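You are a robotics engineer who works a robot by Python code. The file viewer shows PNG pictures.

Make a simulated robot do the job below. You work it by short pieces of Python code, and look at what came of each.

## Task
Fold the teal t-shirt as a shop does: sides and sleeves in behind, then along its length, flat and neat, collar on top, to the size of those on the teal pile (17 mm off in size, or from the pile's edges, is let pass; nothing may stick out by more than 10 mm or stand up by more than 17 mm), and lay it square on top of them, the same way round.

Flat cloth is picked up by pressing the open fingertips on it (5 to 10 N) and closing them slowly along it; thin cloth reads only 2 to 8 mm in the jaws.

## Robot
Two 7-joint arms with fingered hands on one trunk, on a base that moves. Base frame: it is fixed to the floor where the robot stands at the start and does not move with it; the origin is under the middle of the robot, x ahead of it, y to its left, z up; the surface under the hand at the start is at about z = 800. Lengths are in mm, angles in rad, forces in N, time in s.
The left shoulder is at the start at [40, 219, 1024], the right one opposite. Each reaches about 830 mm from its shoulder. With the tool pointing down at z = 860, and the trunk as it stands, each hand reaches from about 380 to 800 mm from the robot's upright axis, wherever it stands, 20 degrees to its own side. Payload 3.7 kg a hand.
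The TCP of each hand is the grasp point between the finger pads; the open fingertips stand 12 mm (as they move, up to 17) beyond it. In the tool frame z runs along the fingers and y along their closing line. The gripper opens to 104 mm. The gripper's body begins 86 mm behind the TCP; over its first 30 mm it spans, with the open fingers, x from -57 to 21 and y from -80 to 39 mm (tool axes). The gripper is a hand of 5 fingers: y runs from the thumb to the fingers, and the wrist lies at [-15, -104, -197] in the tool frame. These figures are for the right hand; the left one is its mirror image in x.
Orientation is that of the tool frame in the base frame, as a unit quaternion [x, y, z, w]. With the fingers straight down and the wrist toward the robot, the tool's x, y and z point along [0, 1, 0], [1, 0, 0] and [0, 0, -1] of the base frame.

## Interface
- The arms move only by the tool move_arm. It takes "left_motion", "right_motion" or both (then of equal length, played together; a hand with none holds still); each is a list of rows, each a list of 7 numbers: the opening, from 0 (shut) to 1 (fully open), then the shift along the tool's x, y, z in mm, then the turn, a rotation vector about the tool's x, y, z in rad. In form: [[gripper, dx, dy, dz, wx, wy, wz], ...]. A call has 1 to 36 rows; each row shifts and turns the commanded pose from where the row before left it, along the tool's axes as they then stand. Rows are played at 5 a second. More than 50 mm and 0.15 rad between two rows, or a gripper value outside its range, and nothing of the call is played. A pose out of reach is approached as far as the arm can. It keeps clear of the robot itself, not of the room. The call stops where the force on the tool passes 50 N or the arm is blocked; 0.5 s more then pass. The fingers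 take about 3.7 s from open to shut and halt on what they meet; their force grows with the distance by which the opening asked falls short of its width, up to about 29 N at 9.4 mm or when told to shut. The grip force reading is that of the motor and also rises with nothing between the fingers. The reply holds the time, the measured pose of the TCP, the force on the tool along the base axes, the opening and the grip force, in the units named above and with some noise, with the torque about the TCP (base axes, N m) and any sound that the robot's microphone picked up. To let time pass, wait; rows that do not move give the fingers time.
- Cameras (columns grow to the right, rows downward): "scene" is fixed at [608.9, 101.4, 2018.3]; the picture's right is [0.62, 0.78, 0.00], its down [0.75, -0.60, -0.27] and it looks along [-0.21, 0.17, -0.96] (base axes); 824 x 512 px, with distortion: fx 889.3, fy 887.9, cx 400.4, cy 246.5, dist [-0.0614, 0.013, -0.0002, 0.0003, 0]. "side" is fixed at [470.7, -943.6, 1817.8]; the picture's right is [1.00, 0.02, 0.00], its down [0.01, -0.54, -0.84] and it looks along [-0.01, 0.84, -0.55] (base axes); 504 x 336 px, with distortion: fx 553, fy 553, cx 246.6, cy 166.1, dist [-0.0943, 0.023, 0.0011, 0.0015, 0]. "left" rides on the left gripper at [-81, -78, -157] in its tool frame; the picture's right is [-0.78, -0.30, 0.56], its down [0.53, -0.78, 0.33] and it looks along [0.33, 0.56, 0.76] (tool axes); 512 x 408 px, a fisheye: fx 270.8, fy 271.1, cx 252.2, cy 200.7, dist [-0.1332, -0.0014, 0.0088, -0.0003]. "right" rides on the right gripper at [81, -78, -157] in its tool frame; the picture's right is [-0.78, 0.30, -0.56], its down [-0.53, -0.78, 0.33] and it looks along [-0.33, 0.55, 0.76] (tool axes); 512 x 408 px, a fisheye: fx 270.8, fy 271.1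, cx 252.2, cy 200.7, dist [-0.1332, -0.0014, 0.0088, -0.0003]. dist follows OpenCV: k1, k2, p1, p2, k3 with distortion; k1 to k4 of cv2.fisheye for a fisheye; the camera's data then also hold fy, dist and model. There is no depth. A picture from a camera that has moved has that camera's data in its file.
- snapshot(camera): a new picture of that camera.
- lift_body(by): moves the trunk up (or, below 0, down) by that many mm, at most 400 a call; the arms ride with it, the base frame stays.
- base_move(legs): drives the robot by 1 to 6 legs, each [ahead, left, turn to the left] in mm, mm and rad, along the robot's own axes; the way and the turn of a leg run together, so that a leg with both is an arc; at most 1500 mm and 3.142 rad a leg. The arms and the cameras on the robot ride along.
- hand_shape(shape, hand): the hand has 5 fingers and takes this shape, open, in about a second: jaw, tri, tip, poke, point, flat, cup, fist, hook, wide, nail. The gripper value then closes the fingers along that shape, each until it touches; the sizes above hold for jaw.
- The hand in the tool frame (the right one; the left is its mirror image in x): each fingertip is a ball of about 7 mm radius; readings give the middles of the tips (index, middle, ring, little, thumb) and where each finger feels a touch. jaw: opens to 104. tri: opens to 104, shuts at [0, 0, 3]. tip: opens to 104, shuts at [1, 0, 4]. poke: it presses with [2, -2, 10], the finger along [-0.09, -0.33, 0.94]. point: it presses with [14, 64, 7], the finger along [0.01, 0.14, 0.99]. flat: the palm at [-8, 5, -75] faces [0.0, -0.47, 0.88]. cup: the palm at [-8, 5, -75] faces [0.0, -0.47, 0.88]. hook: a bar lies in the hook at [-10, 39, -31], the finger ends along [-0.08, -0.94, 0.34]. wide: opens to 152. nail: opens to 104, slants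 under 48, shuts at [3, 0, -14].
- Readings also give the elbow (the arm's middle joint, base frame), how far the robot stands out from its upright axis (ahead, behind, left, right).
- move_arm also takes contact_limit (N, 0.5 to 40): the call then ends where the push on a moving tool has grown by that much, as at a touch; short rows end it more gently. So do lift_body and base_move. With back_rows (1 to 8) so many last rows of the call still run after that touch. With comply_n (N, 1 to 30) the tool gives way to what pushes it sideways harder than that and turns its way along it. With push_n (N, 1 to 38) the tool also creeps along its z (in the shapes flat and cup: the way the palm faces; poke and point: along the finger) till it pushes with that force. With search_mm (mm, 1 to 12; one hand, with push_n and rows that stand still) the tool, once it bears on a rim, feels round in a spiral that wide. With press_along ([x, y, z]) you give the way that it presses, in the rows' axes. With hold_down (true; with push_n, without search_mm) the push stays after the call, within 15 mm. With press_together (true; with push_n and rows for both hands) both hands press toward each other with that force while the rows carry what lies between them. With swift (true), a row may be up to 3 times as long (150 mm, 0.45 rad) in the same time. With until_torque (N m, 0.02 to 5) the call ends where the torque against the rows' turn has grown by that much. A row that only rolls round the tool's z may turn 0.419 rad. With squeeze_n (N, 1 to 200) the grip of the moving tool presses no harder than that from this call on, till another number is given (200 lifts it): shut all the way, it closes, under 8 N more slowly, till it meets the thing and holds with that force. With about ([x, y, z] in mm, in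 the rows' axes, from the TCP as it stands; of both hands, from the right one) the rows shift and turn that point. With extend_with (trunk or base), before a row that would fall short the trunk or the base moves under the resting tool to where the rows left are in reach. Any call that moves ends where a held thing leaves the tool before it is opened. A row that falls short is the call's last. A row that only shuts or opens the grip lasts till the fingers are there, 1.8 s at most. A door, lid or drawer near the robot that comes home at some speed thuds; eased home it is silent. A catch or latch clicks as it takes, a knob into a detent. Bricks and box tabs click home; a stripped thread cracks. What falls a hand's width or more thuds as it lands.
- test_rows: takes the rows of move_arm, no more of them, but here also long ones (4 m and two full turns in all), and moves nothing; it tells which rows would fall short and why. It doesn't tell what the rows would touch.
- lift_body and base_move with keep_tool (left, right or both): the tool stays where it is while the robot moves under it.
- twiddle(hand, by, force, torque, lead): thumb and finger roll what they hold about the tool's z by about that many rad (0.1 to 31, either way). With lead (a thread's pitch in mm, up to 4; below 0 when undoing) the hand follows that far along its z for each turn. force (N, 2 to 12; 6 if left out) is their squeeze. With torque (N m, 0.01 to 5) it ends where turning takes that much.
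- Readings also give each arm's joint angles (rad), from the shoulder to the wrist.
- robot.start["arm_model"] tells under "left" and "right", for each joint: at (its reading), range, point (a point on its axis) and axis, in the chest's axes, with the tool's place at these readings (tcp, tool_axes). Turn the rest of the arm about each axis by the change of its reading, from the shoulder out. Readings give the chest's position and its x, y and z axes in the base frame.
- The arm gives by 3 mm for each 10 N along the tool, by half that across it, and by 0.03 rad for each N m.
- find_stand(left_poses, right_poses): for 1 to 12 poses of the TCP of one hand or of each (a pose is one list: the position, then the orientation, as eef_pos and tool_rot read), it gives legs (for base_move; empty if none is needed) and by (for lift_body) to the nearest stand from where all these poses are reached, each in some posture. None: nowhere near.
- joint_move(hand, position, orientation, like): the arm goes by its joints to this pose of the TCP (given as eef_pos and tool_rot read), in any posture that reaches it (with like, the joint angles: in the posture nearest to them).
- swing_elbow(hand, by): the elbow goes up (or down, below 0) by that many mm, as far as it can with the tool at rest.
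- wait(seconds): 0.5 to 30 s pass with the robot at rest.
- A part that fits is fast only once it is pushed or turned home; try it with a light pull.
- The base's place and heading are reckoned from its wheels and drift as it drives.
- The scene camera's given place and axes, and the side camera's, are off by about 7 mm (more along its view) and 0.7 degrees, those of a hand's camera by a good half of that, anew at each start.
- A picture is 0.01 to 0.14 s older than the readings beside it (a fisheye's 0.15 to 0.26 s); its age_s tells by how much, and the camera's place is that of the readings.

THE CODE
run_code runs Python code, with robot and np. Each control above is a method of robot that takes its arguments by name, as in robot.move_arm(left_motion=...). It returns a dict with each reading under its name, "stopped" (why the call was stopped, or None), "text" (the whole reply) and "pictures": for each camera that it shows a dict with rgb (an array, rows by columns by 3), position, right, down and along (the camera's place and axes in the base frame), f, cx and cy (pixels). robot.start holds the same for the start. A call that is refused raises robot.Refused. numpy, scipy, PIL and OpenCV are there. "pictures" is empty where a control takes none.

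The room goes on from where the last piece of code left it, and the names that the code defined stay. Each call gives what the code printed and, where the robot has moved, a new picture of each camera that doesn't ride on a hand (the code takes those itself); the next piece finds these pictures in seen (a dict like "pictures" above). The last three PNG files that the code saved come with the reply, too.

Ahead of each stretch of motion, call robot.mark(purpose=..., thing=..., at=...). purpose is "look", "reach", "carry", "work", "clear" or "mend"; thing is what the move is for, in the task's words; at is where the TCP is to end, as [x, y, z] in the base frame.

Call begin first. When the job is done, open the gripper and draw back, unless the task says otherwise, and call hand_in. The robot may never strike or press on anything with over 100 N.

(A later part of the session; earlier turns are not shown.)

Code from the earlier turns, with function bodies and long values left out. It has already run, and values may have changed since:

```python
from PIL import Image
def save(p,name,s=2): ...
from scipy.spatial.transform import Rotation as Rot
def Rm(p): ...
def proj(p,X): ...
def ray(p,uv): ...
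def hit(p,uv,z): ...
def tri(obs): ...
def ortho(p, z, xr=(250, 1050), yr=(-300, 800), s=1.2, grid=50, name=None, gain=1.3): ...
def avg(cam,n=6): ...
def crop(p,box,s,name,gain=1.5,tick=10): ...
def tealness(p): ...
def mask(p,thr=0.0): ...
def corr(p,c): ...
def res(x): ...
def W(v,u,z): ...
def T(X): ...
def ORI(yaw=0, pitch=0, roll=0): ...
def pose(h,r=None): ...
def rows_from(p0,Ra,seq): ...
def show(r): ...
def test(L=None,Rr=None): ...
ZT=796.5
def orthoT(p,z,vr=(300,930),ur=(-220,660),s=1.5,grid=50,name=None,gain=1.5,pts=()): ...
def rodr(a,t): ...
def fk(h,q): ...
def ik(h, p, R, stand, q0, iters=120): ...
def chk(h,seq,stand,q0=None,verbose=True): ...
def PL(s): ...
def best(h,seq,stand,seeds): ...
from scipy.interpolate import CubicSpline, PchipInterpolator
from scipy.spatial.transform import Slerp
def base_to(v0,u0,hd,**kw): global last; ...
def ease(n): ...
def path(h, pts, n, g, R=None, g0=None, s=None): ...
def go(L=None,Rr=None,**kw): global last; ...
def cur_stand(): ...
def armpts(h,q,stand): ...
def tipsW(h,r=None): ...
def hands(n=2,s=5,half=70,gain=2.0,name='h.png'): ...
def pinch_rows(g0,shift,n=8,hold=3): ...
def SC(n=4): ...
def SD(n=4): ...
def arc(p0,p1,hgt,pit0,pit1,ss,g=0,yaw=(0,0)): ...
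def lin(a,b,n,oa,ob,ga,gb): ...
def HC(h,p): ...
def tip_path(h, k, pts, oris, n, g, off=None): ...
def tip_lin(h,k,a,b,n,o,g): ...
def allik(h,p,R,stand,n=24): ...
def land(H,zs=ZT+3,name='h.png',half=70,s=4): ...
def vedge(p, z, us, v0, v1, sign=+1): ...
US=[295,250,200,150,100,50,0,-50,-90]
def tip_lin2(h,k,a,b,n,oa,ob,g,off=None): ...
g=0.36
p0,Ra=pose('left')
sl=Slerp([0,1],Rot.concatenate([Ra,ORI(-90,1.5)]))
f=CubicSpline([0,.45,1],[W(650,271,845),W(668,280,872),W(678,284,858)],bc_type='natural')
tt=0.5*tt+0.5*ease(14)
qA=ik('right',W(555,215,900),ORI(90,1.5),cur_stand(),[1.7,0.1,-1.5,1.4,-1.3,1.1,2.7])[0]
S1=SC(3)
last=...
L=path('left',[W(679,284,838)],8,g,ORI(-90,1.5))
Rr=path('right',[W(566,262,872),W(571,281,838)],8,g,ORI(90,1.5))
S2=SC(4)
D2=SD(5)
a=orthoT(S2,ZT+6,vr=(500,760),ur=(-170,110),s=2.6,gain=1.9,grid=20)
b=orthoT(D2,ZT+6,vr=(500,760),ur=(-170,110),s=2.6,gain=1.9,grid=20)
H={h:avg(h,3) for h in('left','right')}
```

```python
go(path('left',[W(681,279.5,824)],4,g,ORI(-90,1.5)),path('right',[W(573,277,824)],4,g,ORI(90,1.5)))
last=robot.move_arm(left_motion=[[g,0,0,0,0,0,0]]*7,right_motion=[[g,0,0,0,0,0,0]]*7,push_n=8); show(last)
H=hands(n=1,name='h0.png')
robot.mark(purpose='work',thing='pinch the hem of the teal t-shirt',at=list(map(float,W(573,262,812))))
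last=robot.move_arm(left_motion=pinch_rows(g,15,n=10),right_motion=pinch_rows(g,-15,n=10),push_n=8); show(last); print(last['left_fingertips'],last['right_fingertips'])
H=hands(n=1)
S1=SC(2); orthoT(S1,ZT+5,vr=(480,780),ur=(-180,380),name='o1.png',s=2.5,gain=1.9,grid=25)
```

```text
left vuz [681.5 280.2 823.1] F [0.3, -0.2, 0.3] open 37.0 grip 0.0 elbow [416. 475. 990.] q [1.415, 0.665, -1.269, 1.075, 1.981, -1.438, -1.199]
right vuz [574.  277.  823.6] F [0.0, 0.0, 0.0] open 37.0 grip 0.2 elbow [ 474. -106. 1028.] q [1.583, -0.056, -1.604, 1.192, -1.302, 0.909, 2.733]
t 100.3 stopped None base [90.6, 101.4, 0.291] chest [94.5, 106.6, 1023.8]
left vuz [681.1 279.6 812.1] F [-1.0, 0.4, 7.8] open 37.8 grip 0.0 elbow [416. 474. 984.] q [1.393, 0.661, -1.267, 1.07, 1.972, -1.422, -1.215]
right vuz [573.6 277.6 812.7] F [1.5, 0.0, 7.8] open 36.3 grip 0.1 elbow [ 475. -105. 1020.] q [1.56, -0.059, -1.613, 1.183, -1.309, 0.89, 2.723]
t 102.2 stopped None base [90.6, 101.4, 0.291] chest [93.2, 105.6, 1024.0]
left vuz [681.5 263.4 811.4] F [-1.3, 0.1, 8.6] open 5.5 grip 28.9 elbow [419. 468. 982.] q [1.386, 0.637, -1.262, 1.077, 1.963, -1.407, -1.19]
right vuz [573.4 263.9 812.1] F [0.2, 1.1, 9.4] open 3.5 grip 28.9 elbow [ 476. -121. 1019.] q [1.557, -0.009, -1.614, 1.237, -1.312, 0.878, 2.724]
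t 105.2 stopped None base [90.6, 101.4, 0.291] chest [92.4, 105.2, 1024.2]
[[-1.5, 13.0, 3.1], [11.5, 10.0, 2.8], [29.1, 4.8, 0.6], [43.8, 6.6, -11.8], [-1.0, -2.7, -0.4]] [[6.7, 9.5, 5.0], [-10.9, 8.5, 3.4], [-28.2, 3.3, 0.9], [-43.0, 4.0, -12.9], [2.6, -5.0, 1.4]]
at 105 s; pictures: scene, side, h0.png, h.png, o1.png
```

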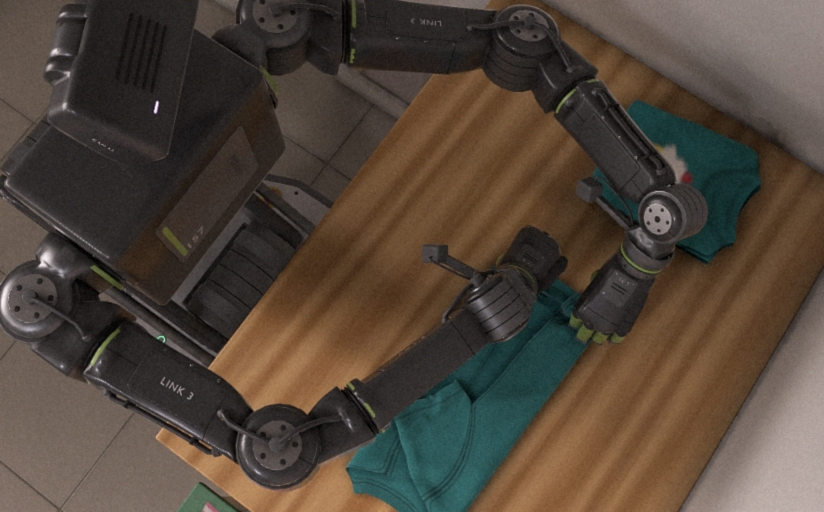

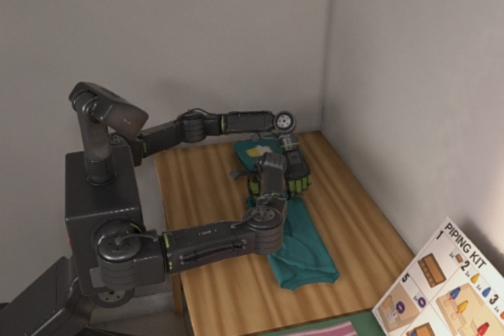

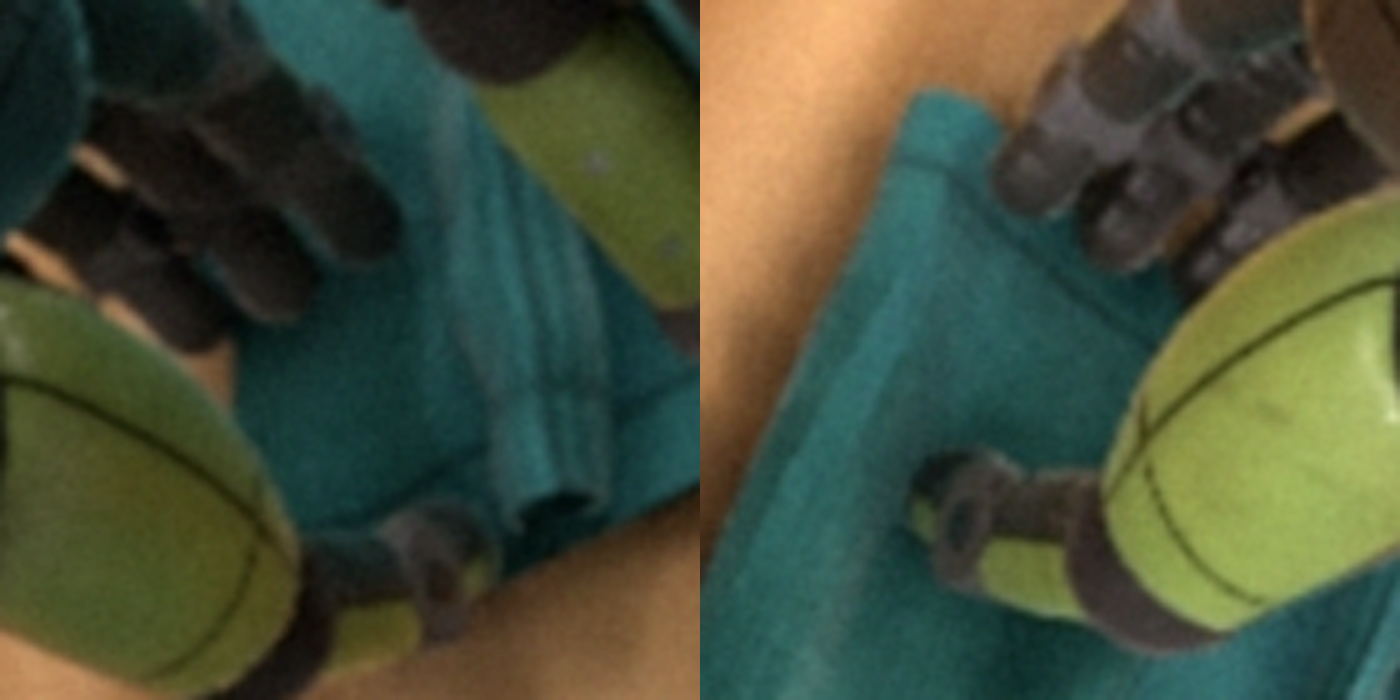

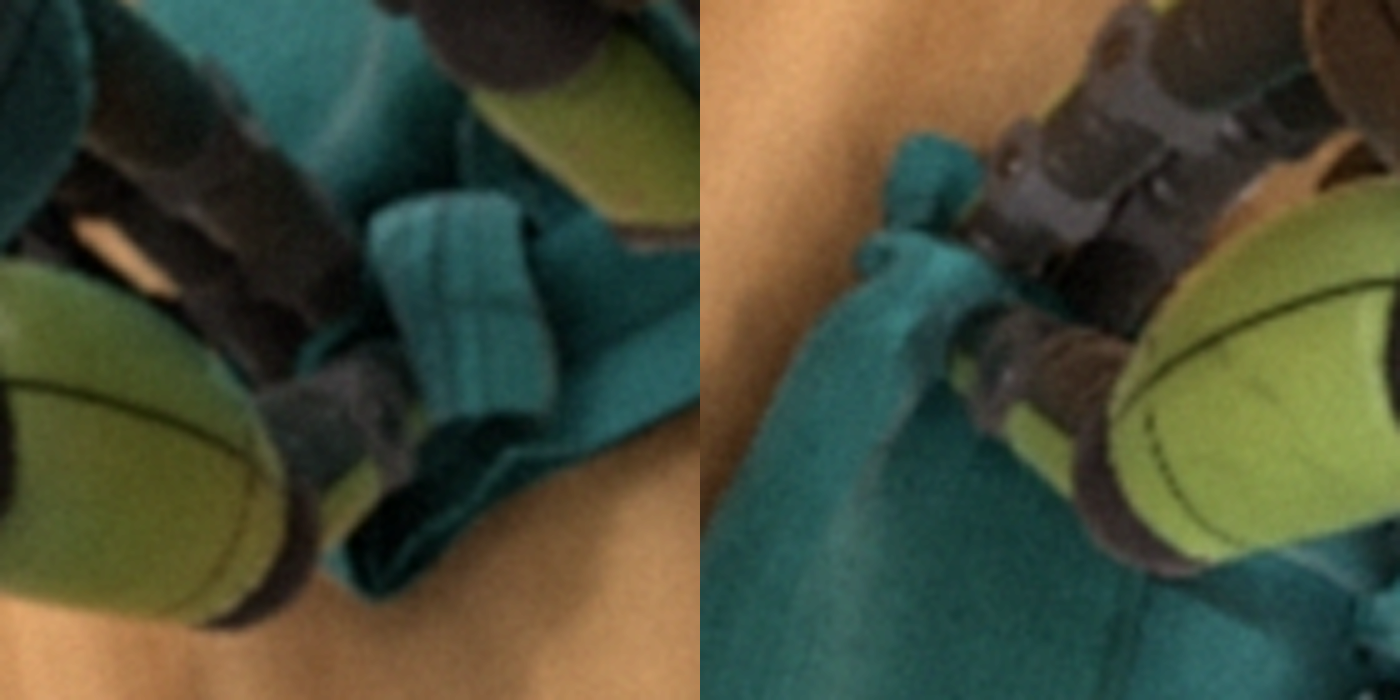

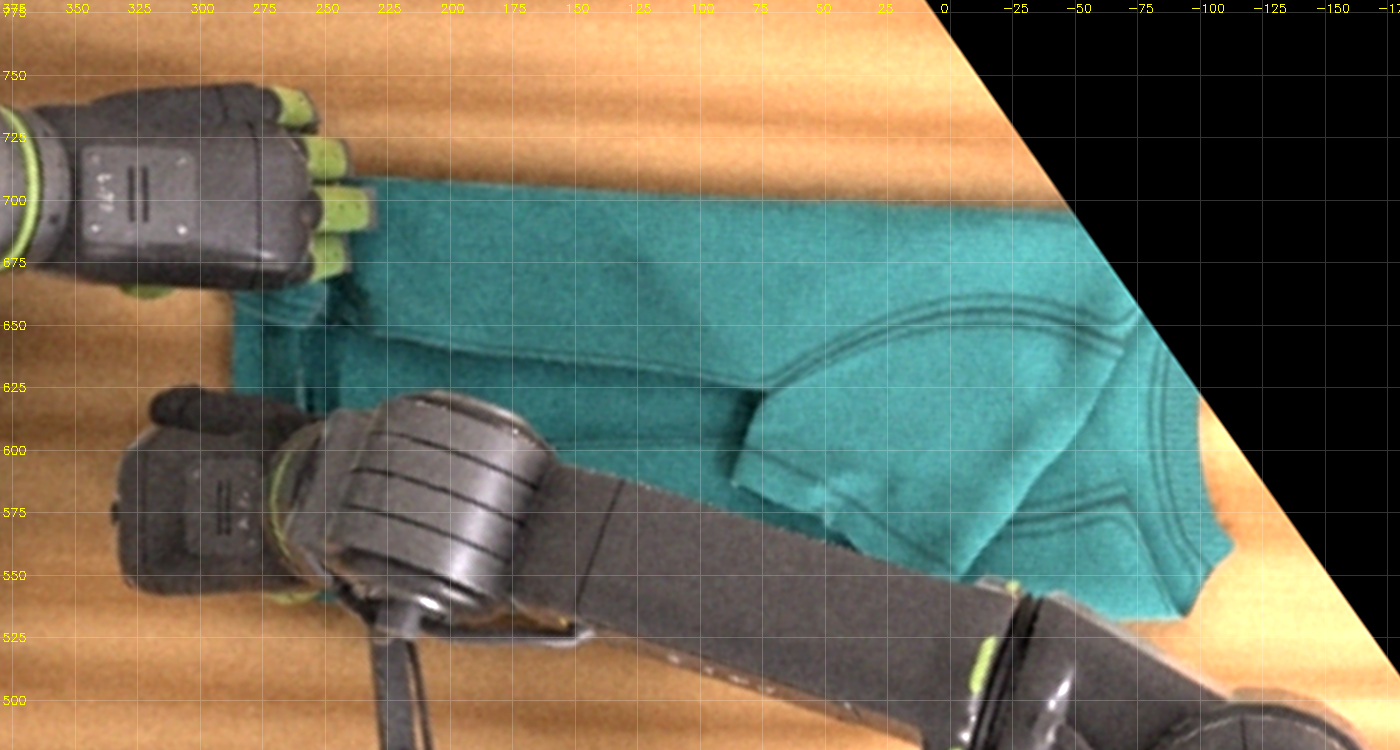

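```python
aL=((681.5,263.5,812),(669,-30,836),122,1.5,-8); aR=((573.4,263.9,812.5),(561,-27,836),122,1.5,8)
tt=np.arange(1,29)/28; ss=0.6*tt+0.4*ease(28)
L=arc(*aL,ss,yaw=(-90,-89)); Rr=arc(*aR,ss,yaw=(90,91))
test(L,Rr)
robot.mark(purpose='work',thing='fold the teal t-shirt along its length',at=list(map(float,W(561,-27,836))))
go(L[:12],Rr[:12])
H=hands(n=1); save(H['left'],'l.png');save(H['right'],'r.png')
```

```text
every row is in reach
left fingertips at the last pose, as now bent (base frame): [[653.0, 149.0, 823.0], [665.0, 156.0, 825.0], [679.0, 165.0, 827.0], [694.0, 165.0, 840.0], [649.0, 162.0, 829.0]]
right fingertips at the last pose, as now bent (base frame): [[538.0, 139.0, 830.0], [555.0, 143.0, 832.0], [573.0, 142.0, 833.0], [588.0, 146.0, 846.0], [547.0, 126.0, 832.0]]
left vuz [677.5 156.6 932.7] F [0.2, -0.1, -0.2] open 2.6 grip 29.5 elbow [ 454.  405. 1048.] q [1.632, 0.414, -1.267, 1.077, 1.923, -1.492, -0.852]
right vuz [569.6 156.7 934.7] F [0.3, 0.3, -0.6] open 0.2 grip 29.5 elbow [ 463. -223. 1076.] q [1.733, 0.314, -1.464, 1.496, -1.154, 1.084, 2.726]
t 108.2 stopped None base [90.6, 101.4, 0.291] chest [95.0, 105.9, 1023.3]
at 108 s; pictures: scene, side, h.png, l.png, r.png
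```

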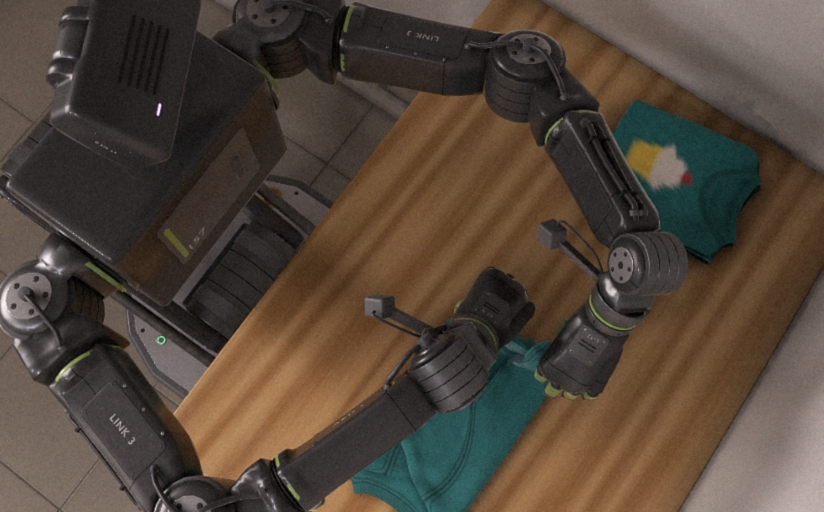

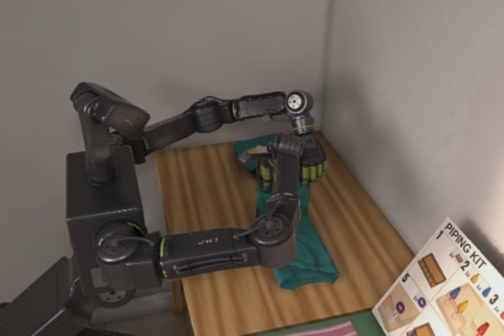

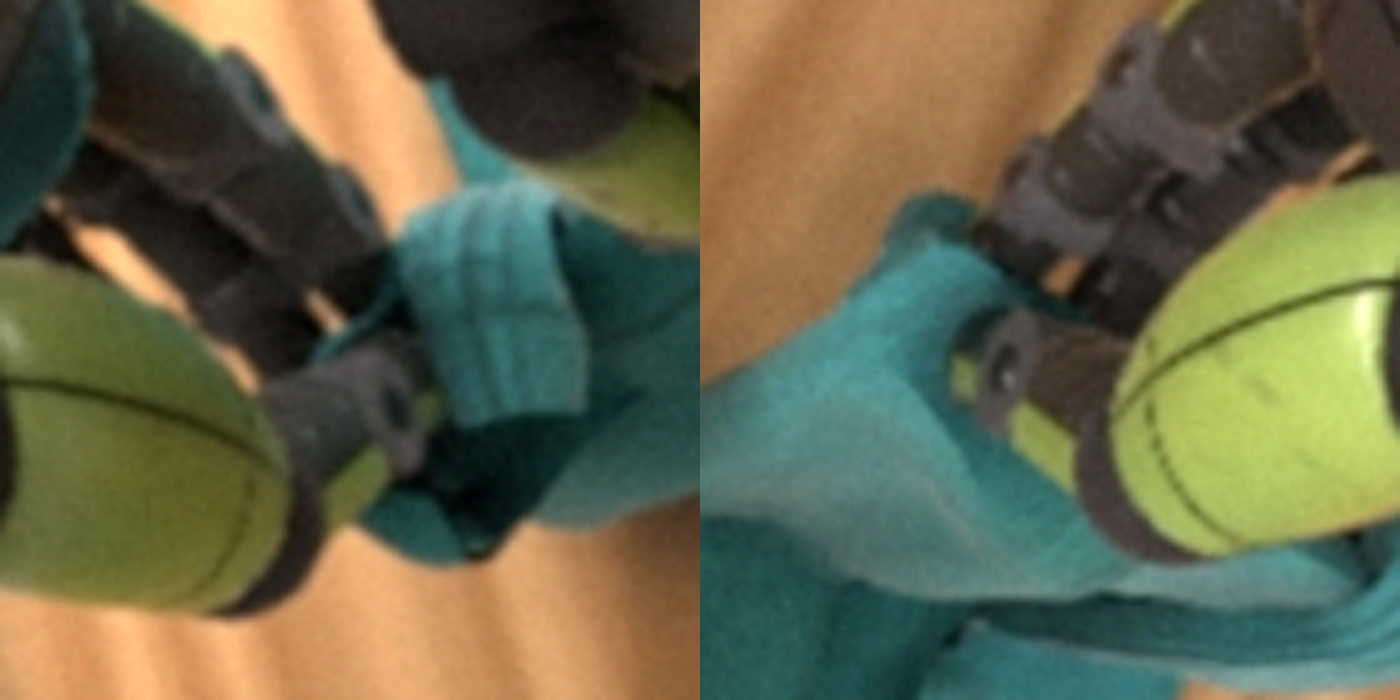

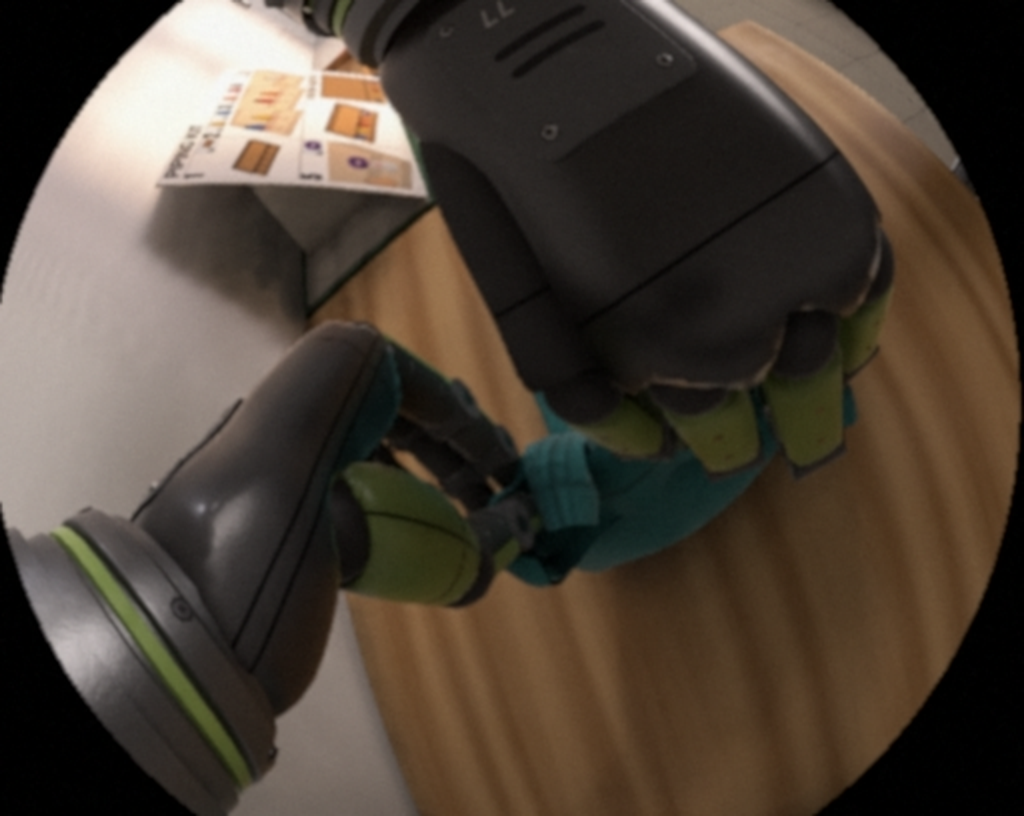

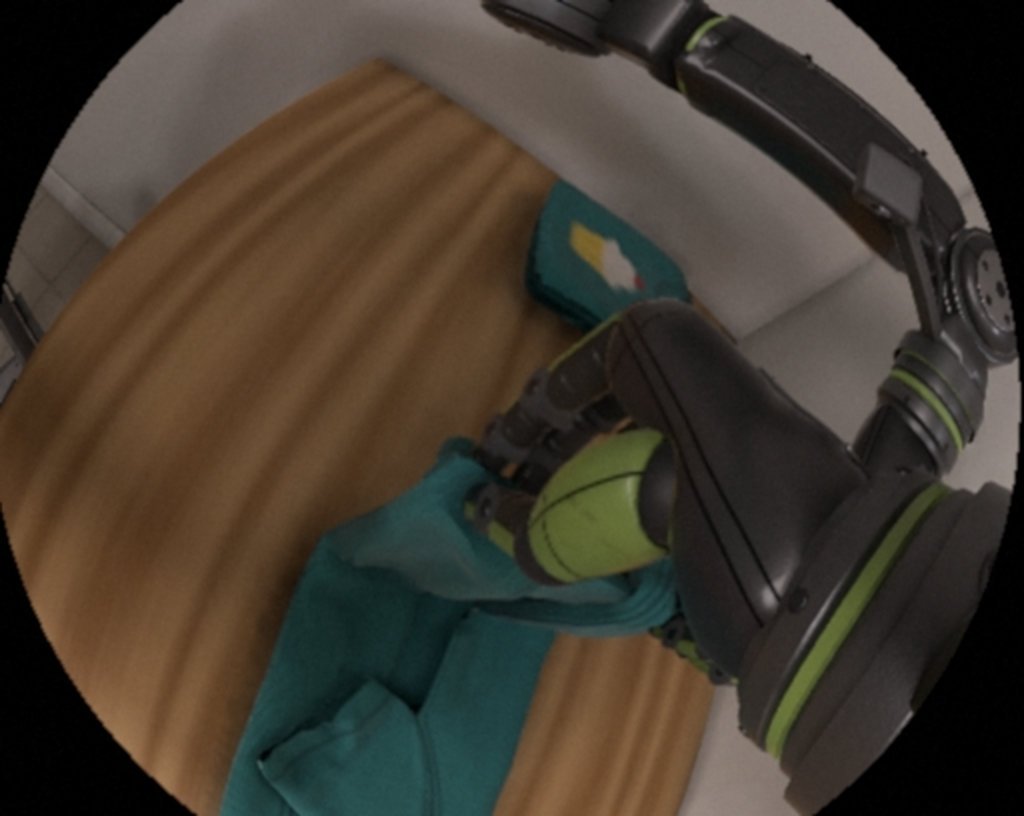

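```python
go(L[12:],Rr[12:])
H=hands(n=1); save(H['left'],'l.png');save(H['right'],'r.png')
S1=SC(2); orthoT(S1,ZT+12,vr=(480,780),ur=(-180,260),name='o1.png',s=3,gain=1.9,grid=20)
```

```text
left vuz [668.3 -30.8 835. ] F [0.3, -0.4, 0.9] open 2.6 grip 28.6 elbow [ 472.  253. 1028.] q [1.583, -0.066, -1.485, 0.791, 1.857, -1.257, -0.754]
right vuz [561.9 -27.1 835.4] F [0.5, -0.5, 0.2] open 0.0 grip 29.1 elbow [ 379. -374.  998.] q [1.447, 0.871, -1.421, 1.777, -1.1, 1.044, 2.323]
t 112.6 stopped None base [90.6, 101.4, 0.291] chest [95.3, 103.4, 1022.0]
at 113 s; pictures: scene, side, l.png, r.png, o1.png
```

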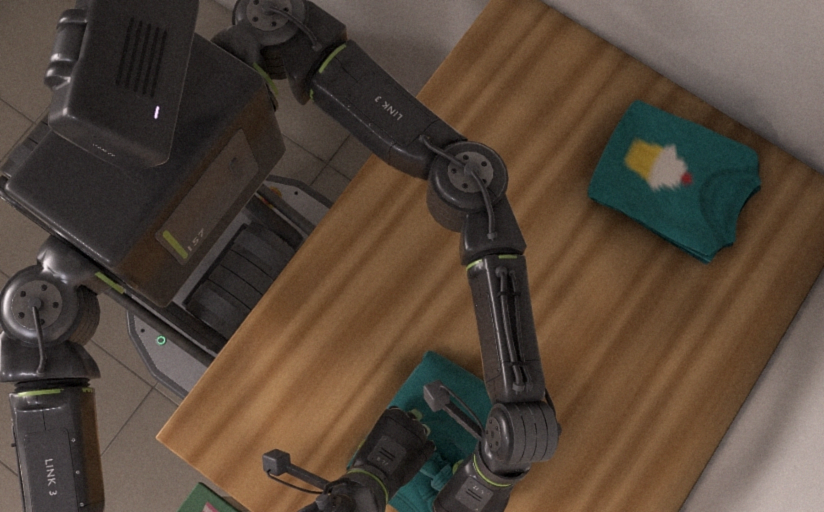

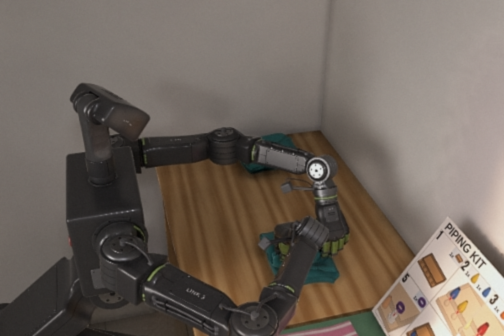

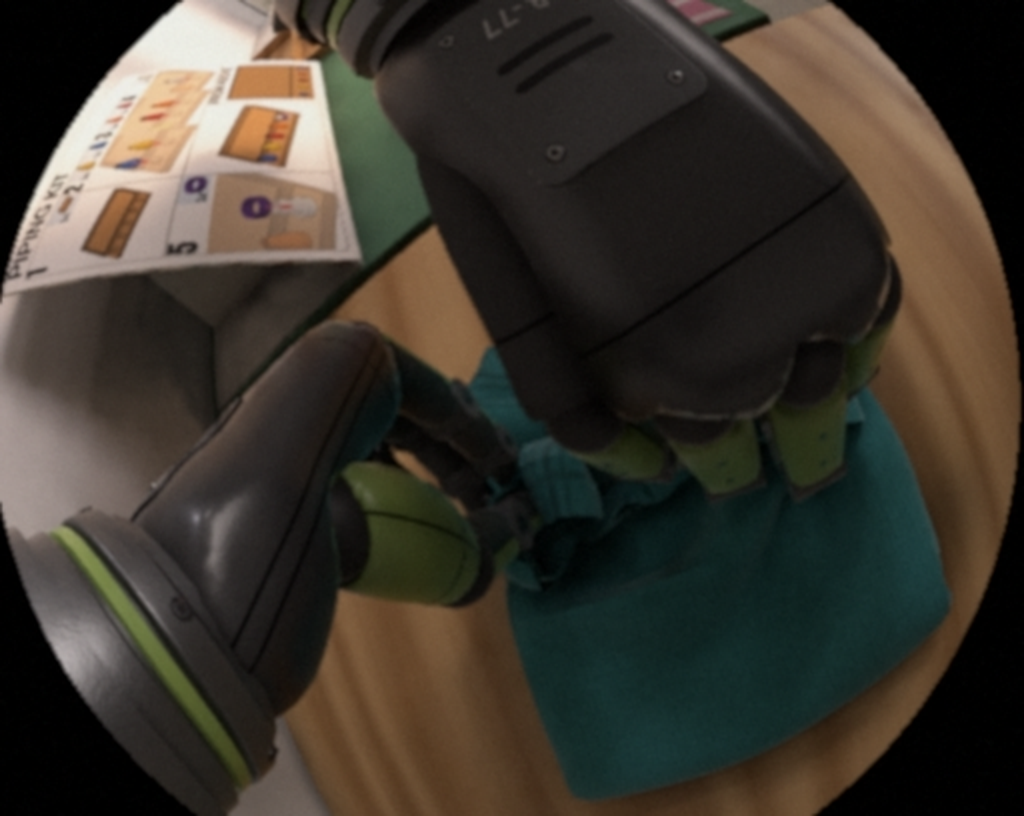

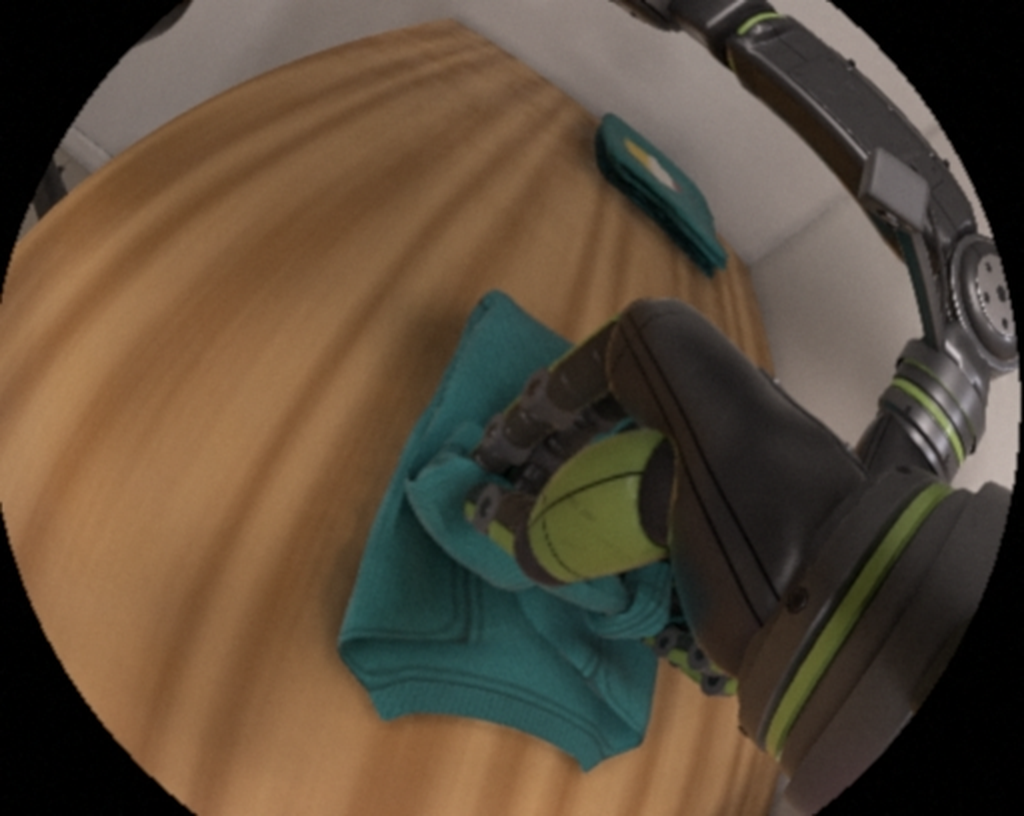

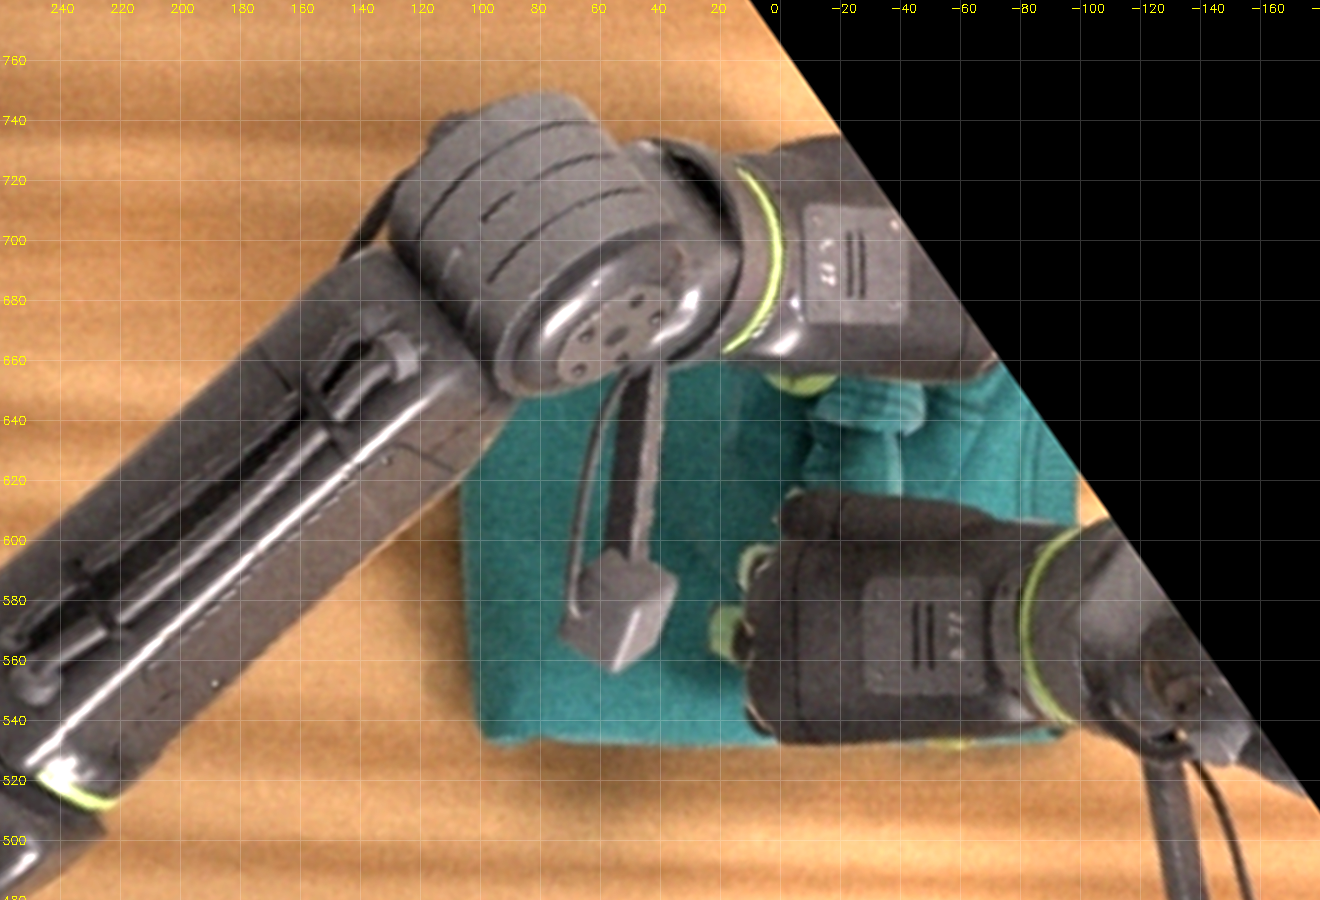

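```python
a=orthoT(HC('left',H['left']),ZT+12,vr=(500,760),ur=(-130,130),s=2.6,gain=2.2,grid=20); b=orthoT(HC('right',H['right']),ZT+4,vr=(500,760),ur=(-130,130),s=2.6,gain=1.9,grid=20)
Image.fromarray(np.hstack([a,b])).save('o1.png')
robot.mark(purpose='work',thing='let go of the hem and get behind its turned-back edge',at=list(map(float,W(561,-8,852))))
L=lin((668.5,-30.5,835),(668.5,-26,836),2,(-89,-8),(-89,-8),0,0)+lin((668.5,-26,836),(668.5,-24,838),3,(-89,-8),(-89,-6),0,.16)+lin((668.5,-24,838),(668.5,-10,856),6,(-89,-6),(-89,12),.16,.38)
Rr=lin((561.5,-27,835.5),(561.5,-23,836),2,(91,8),(91,8),0,0)+lin((561.5,-23,836),(561.5,-21,838),3,(91,8),(91,6),0,.16)+lin((561.5,-21,838),(561.5,-7,856),6,(91,6),(91,-12),.16,.38)
test(L,Rr)
```

```text
every row is in reach
left fingertips at the last pose, as now bent (base frame): [[644.0, 165.0, 853.0], [656.0, 175.0, 854.0], [671.0, 185.0, 855.0], [685.0, 190.0, 868.0], [640.0, 180.0, 855.0]]
right fingertips at the last pose, as now bent (base frame): [[532.0, 157.0, 849.0], [550.0, 161.0, 851.0], [567.0, 161.0, 856.0], [579.0, 168.0, 867.0], [540.0, 146.0, 856.0]]
at 113 s; pictures: scene, side, o1.png
```

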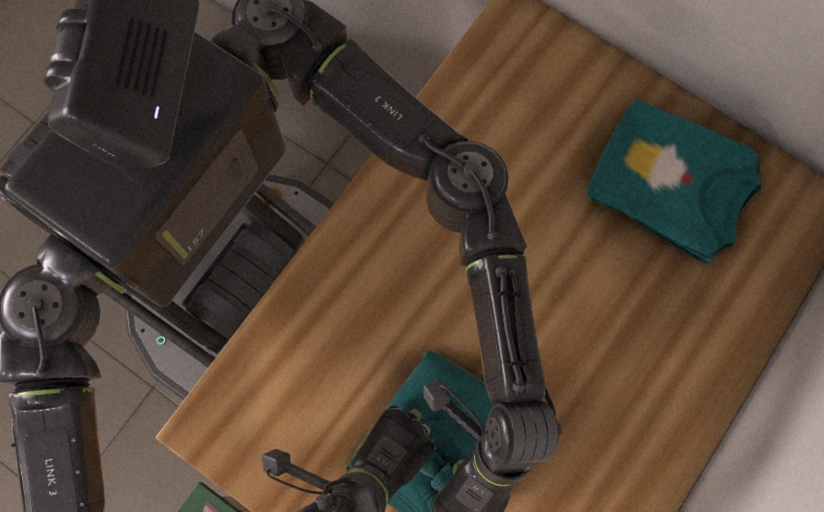

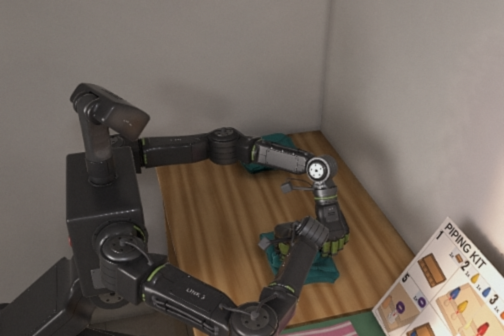

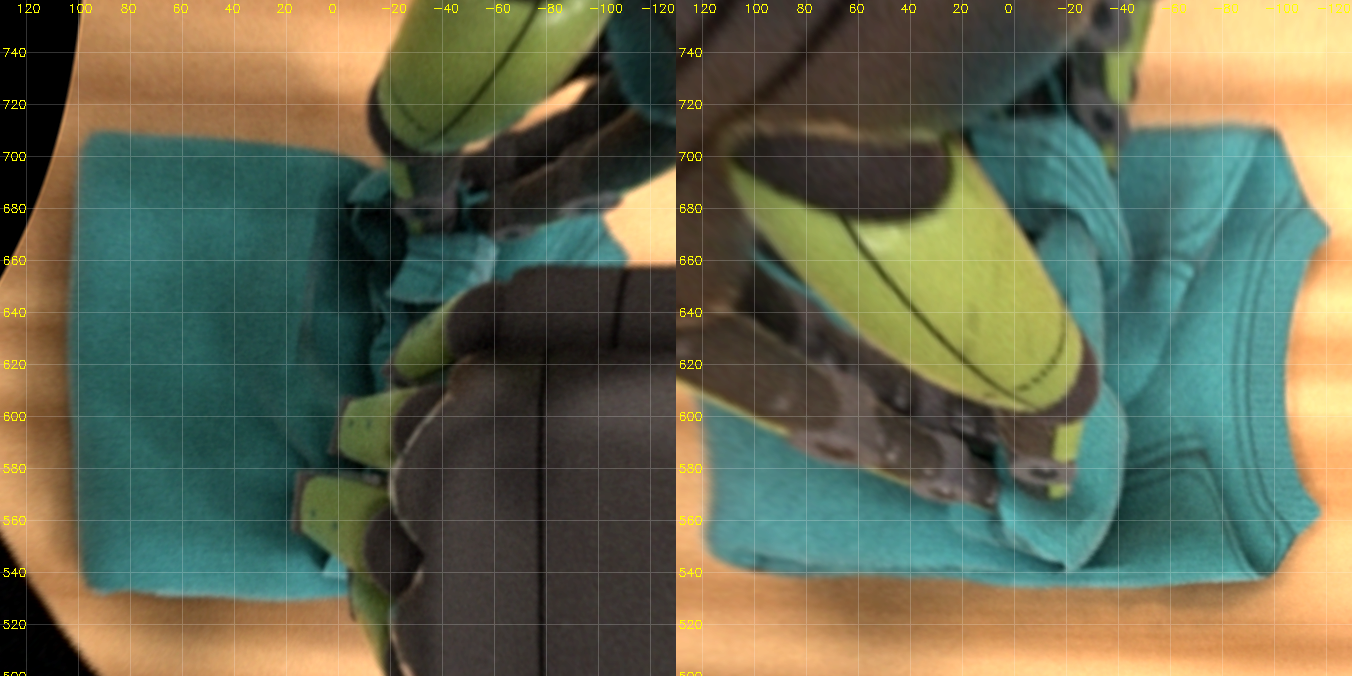

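```python
go(L,Rr)
H={h:avg(h,3) for h in('left','right')}; land(H,zs=ZT+28); save(H['left'],'l.png');save(H['right'],'r.png')
```

```text
left vuz [667.8  -9.2 855.6] F [0.2, -0.2, 0.4] open 40.0 grip 0.0 elbow [471. 338. 994.] q [1.45, 0.199, -1.326, 1.077, 1.946, -1.073, -0.819]
right vuz [560.9  -7.1 856.3] F [0.3, 0.0, -0.3] open 39.2 grip 0.0 elbow [ 424. -319. 1052.] q [1.662, 0.644, -1.548, 1.735, -1.276, 1.253, 2.63]
t 115.4 stopped None base [90.6, 101.4, 0.291] chest [95.3, 104.5, 1026.6]
left [[662.0, -35.7, 857.4], [679.4, -36.6, 857.2], [697.0, -35.0, 859.9], [711.8, -33.8, 873.6], [668.6, 18.0, 846.3]]
right [[554.4, 16.6, 847.2], [571.8, 19.5, 846.1], [587.4, 20.0, 849.6], [603.4, 24.3, 862.0], [562.0, -35.0, 859.7]]
at 115 s; pictures: scene, side, h.png, l.png, r.png
```

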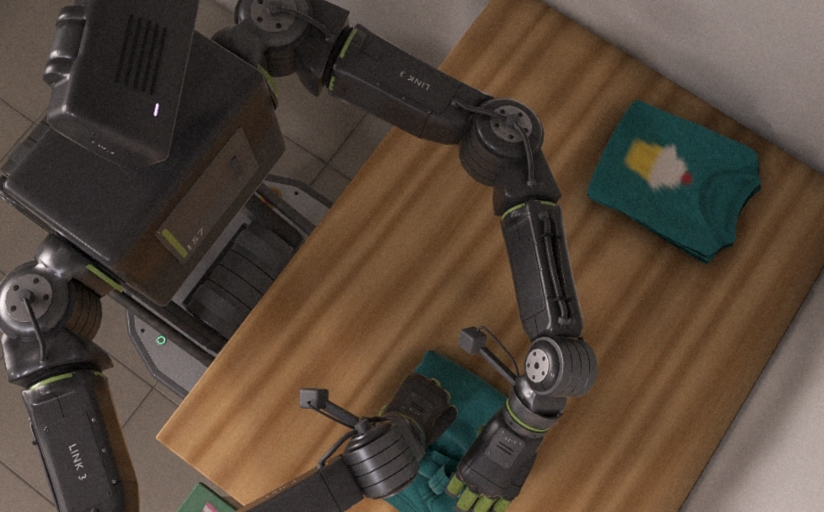

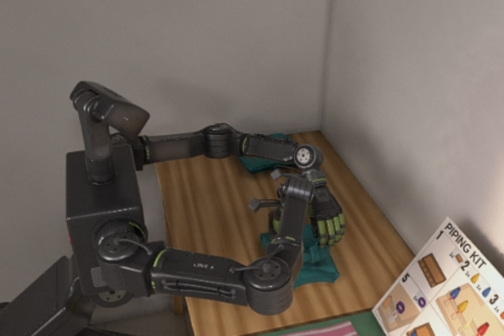

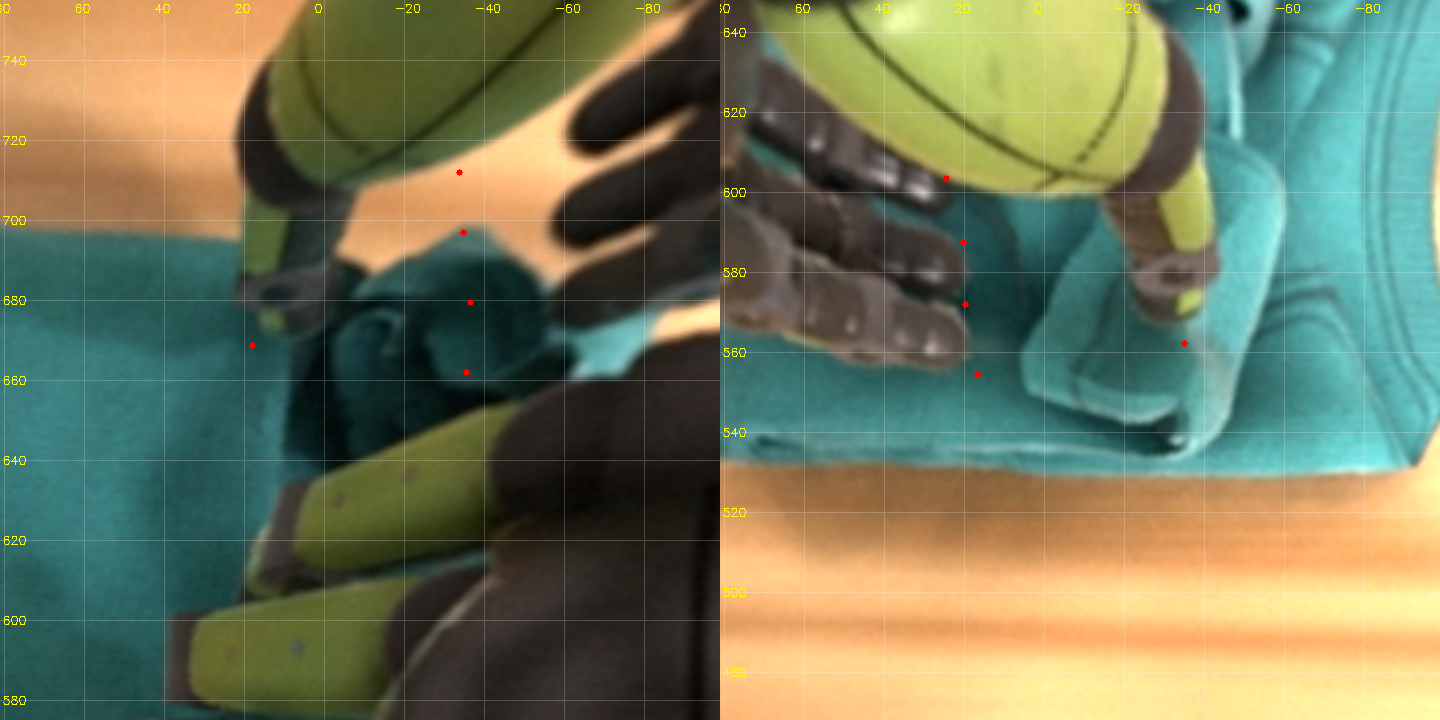

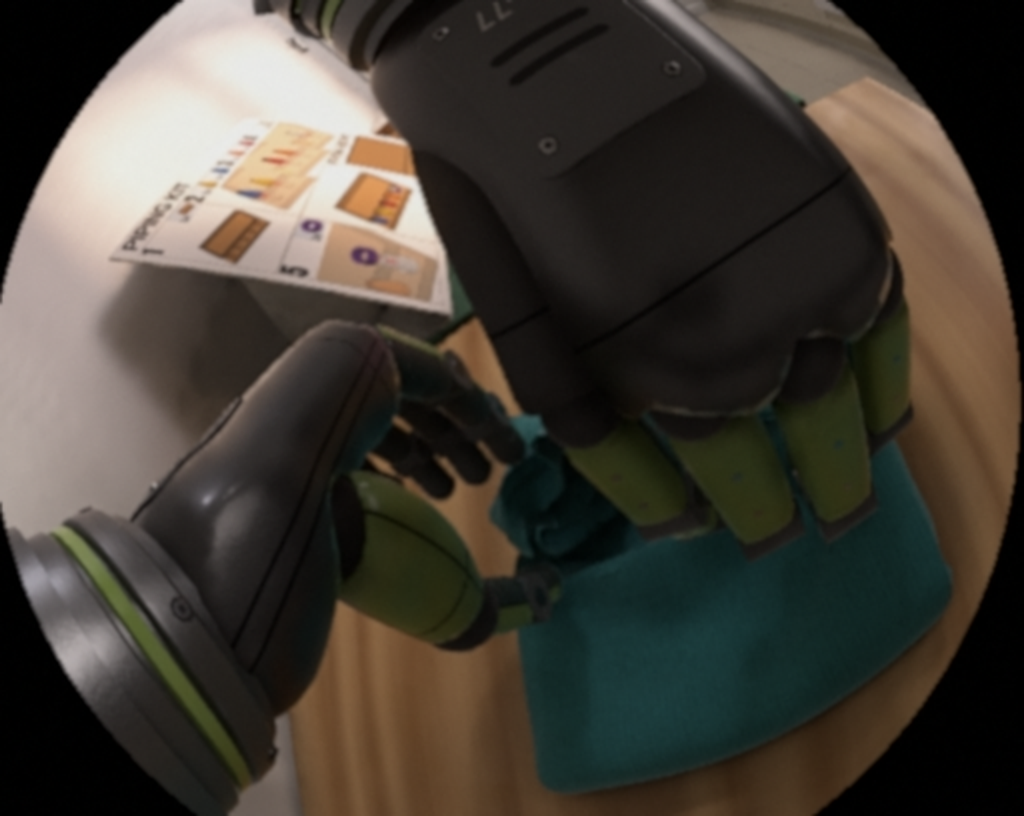

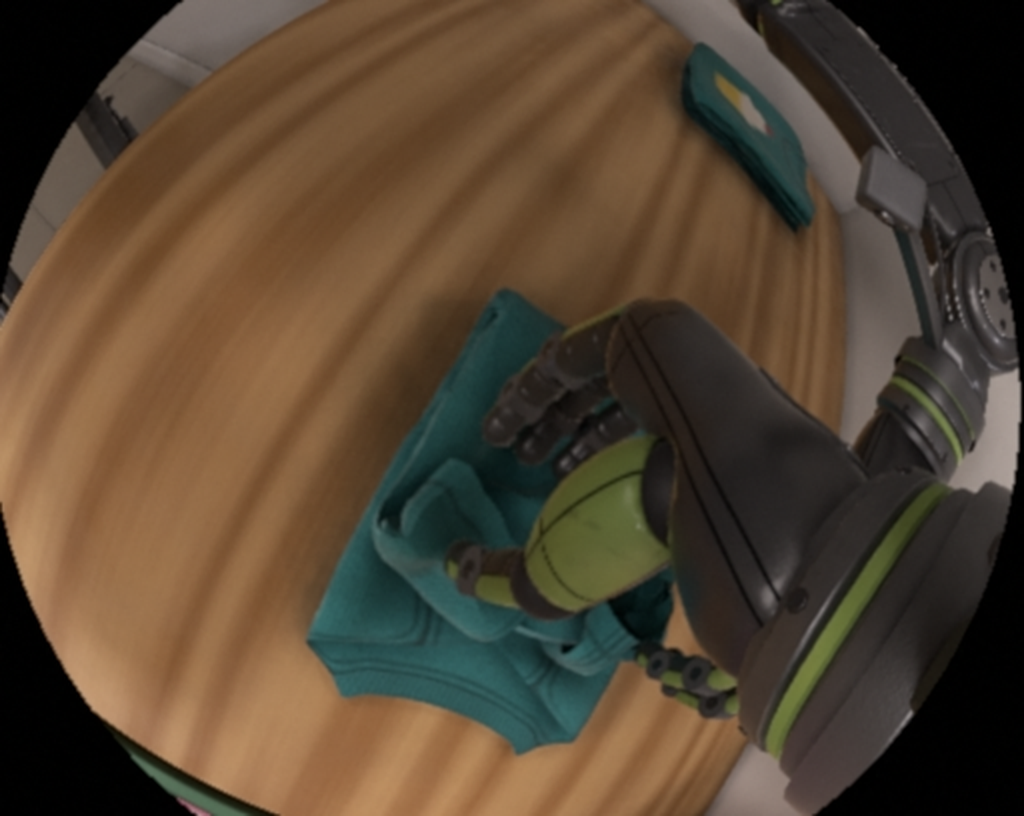

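```python
robot.mark(purpose='work',thing='smooth out the hem',at=list(map(float,W(563,-70,842))))
g=.38
L=tip_lin2('left',4,(668.6,18,846.3),(669,12,834),3,(-89,12),(-89,12),g)+tip_lin2('left',4,(669,12,834),(668,-45,832),9,(-89,12),(-89,12),g)
Rr=tip_lin2('right',1,(571.8,19.5,846.1),(572,14,833.5),3,(91,-12),(91,-12),g)+tip_lin2('right',1,(572,14,833.5),(571,-43,831.5),9,(91,-12),(91,-12),g)
go(L,Rr)
H={h:avg(h,3) for h in('left','right')}; save(H['left'],'l.png');save(H['right'],'r.png')
S1=SC(2); orthoT(S1,ZT+12,vr=(480,780),ur=(-180,260),name='o1.png',s=3,gain=1.9,grid=20)
```

```text
left vuz [667.6 -71.7 842. ] F [0.4, -0.2, 0.0] open 40.3 grip 0.1 elbow [473. 282. 988.] q [1.433, 0.021, -1.323, 0.922, 1.899, -1.035, -0.824]
right vuz [560.7 -69.6 841. ] F [0.2, -0.1, -0.2] open 39.4 grip 0.0 elbow [ 394. -360. 1040.] q [1.623, 0.808, -1.543, 1.778, -1.269, 1.272, 2.492]
t 118.3 stopped None base [90.6, 101.4, 0.291] chest [95.3, 103.4, 1026.7]
at 118 s; pictures: scene, side, l.png, r.png, o1.png
```

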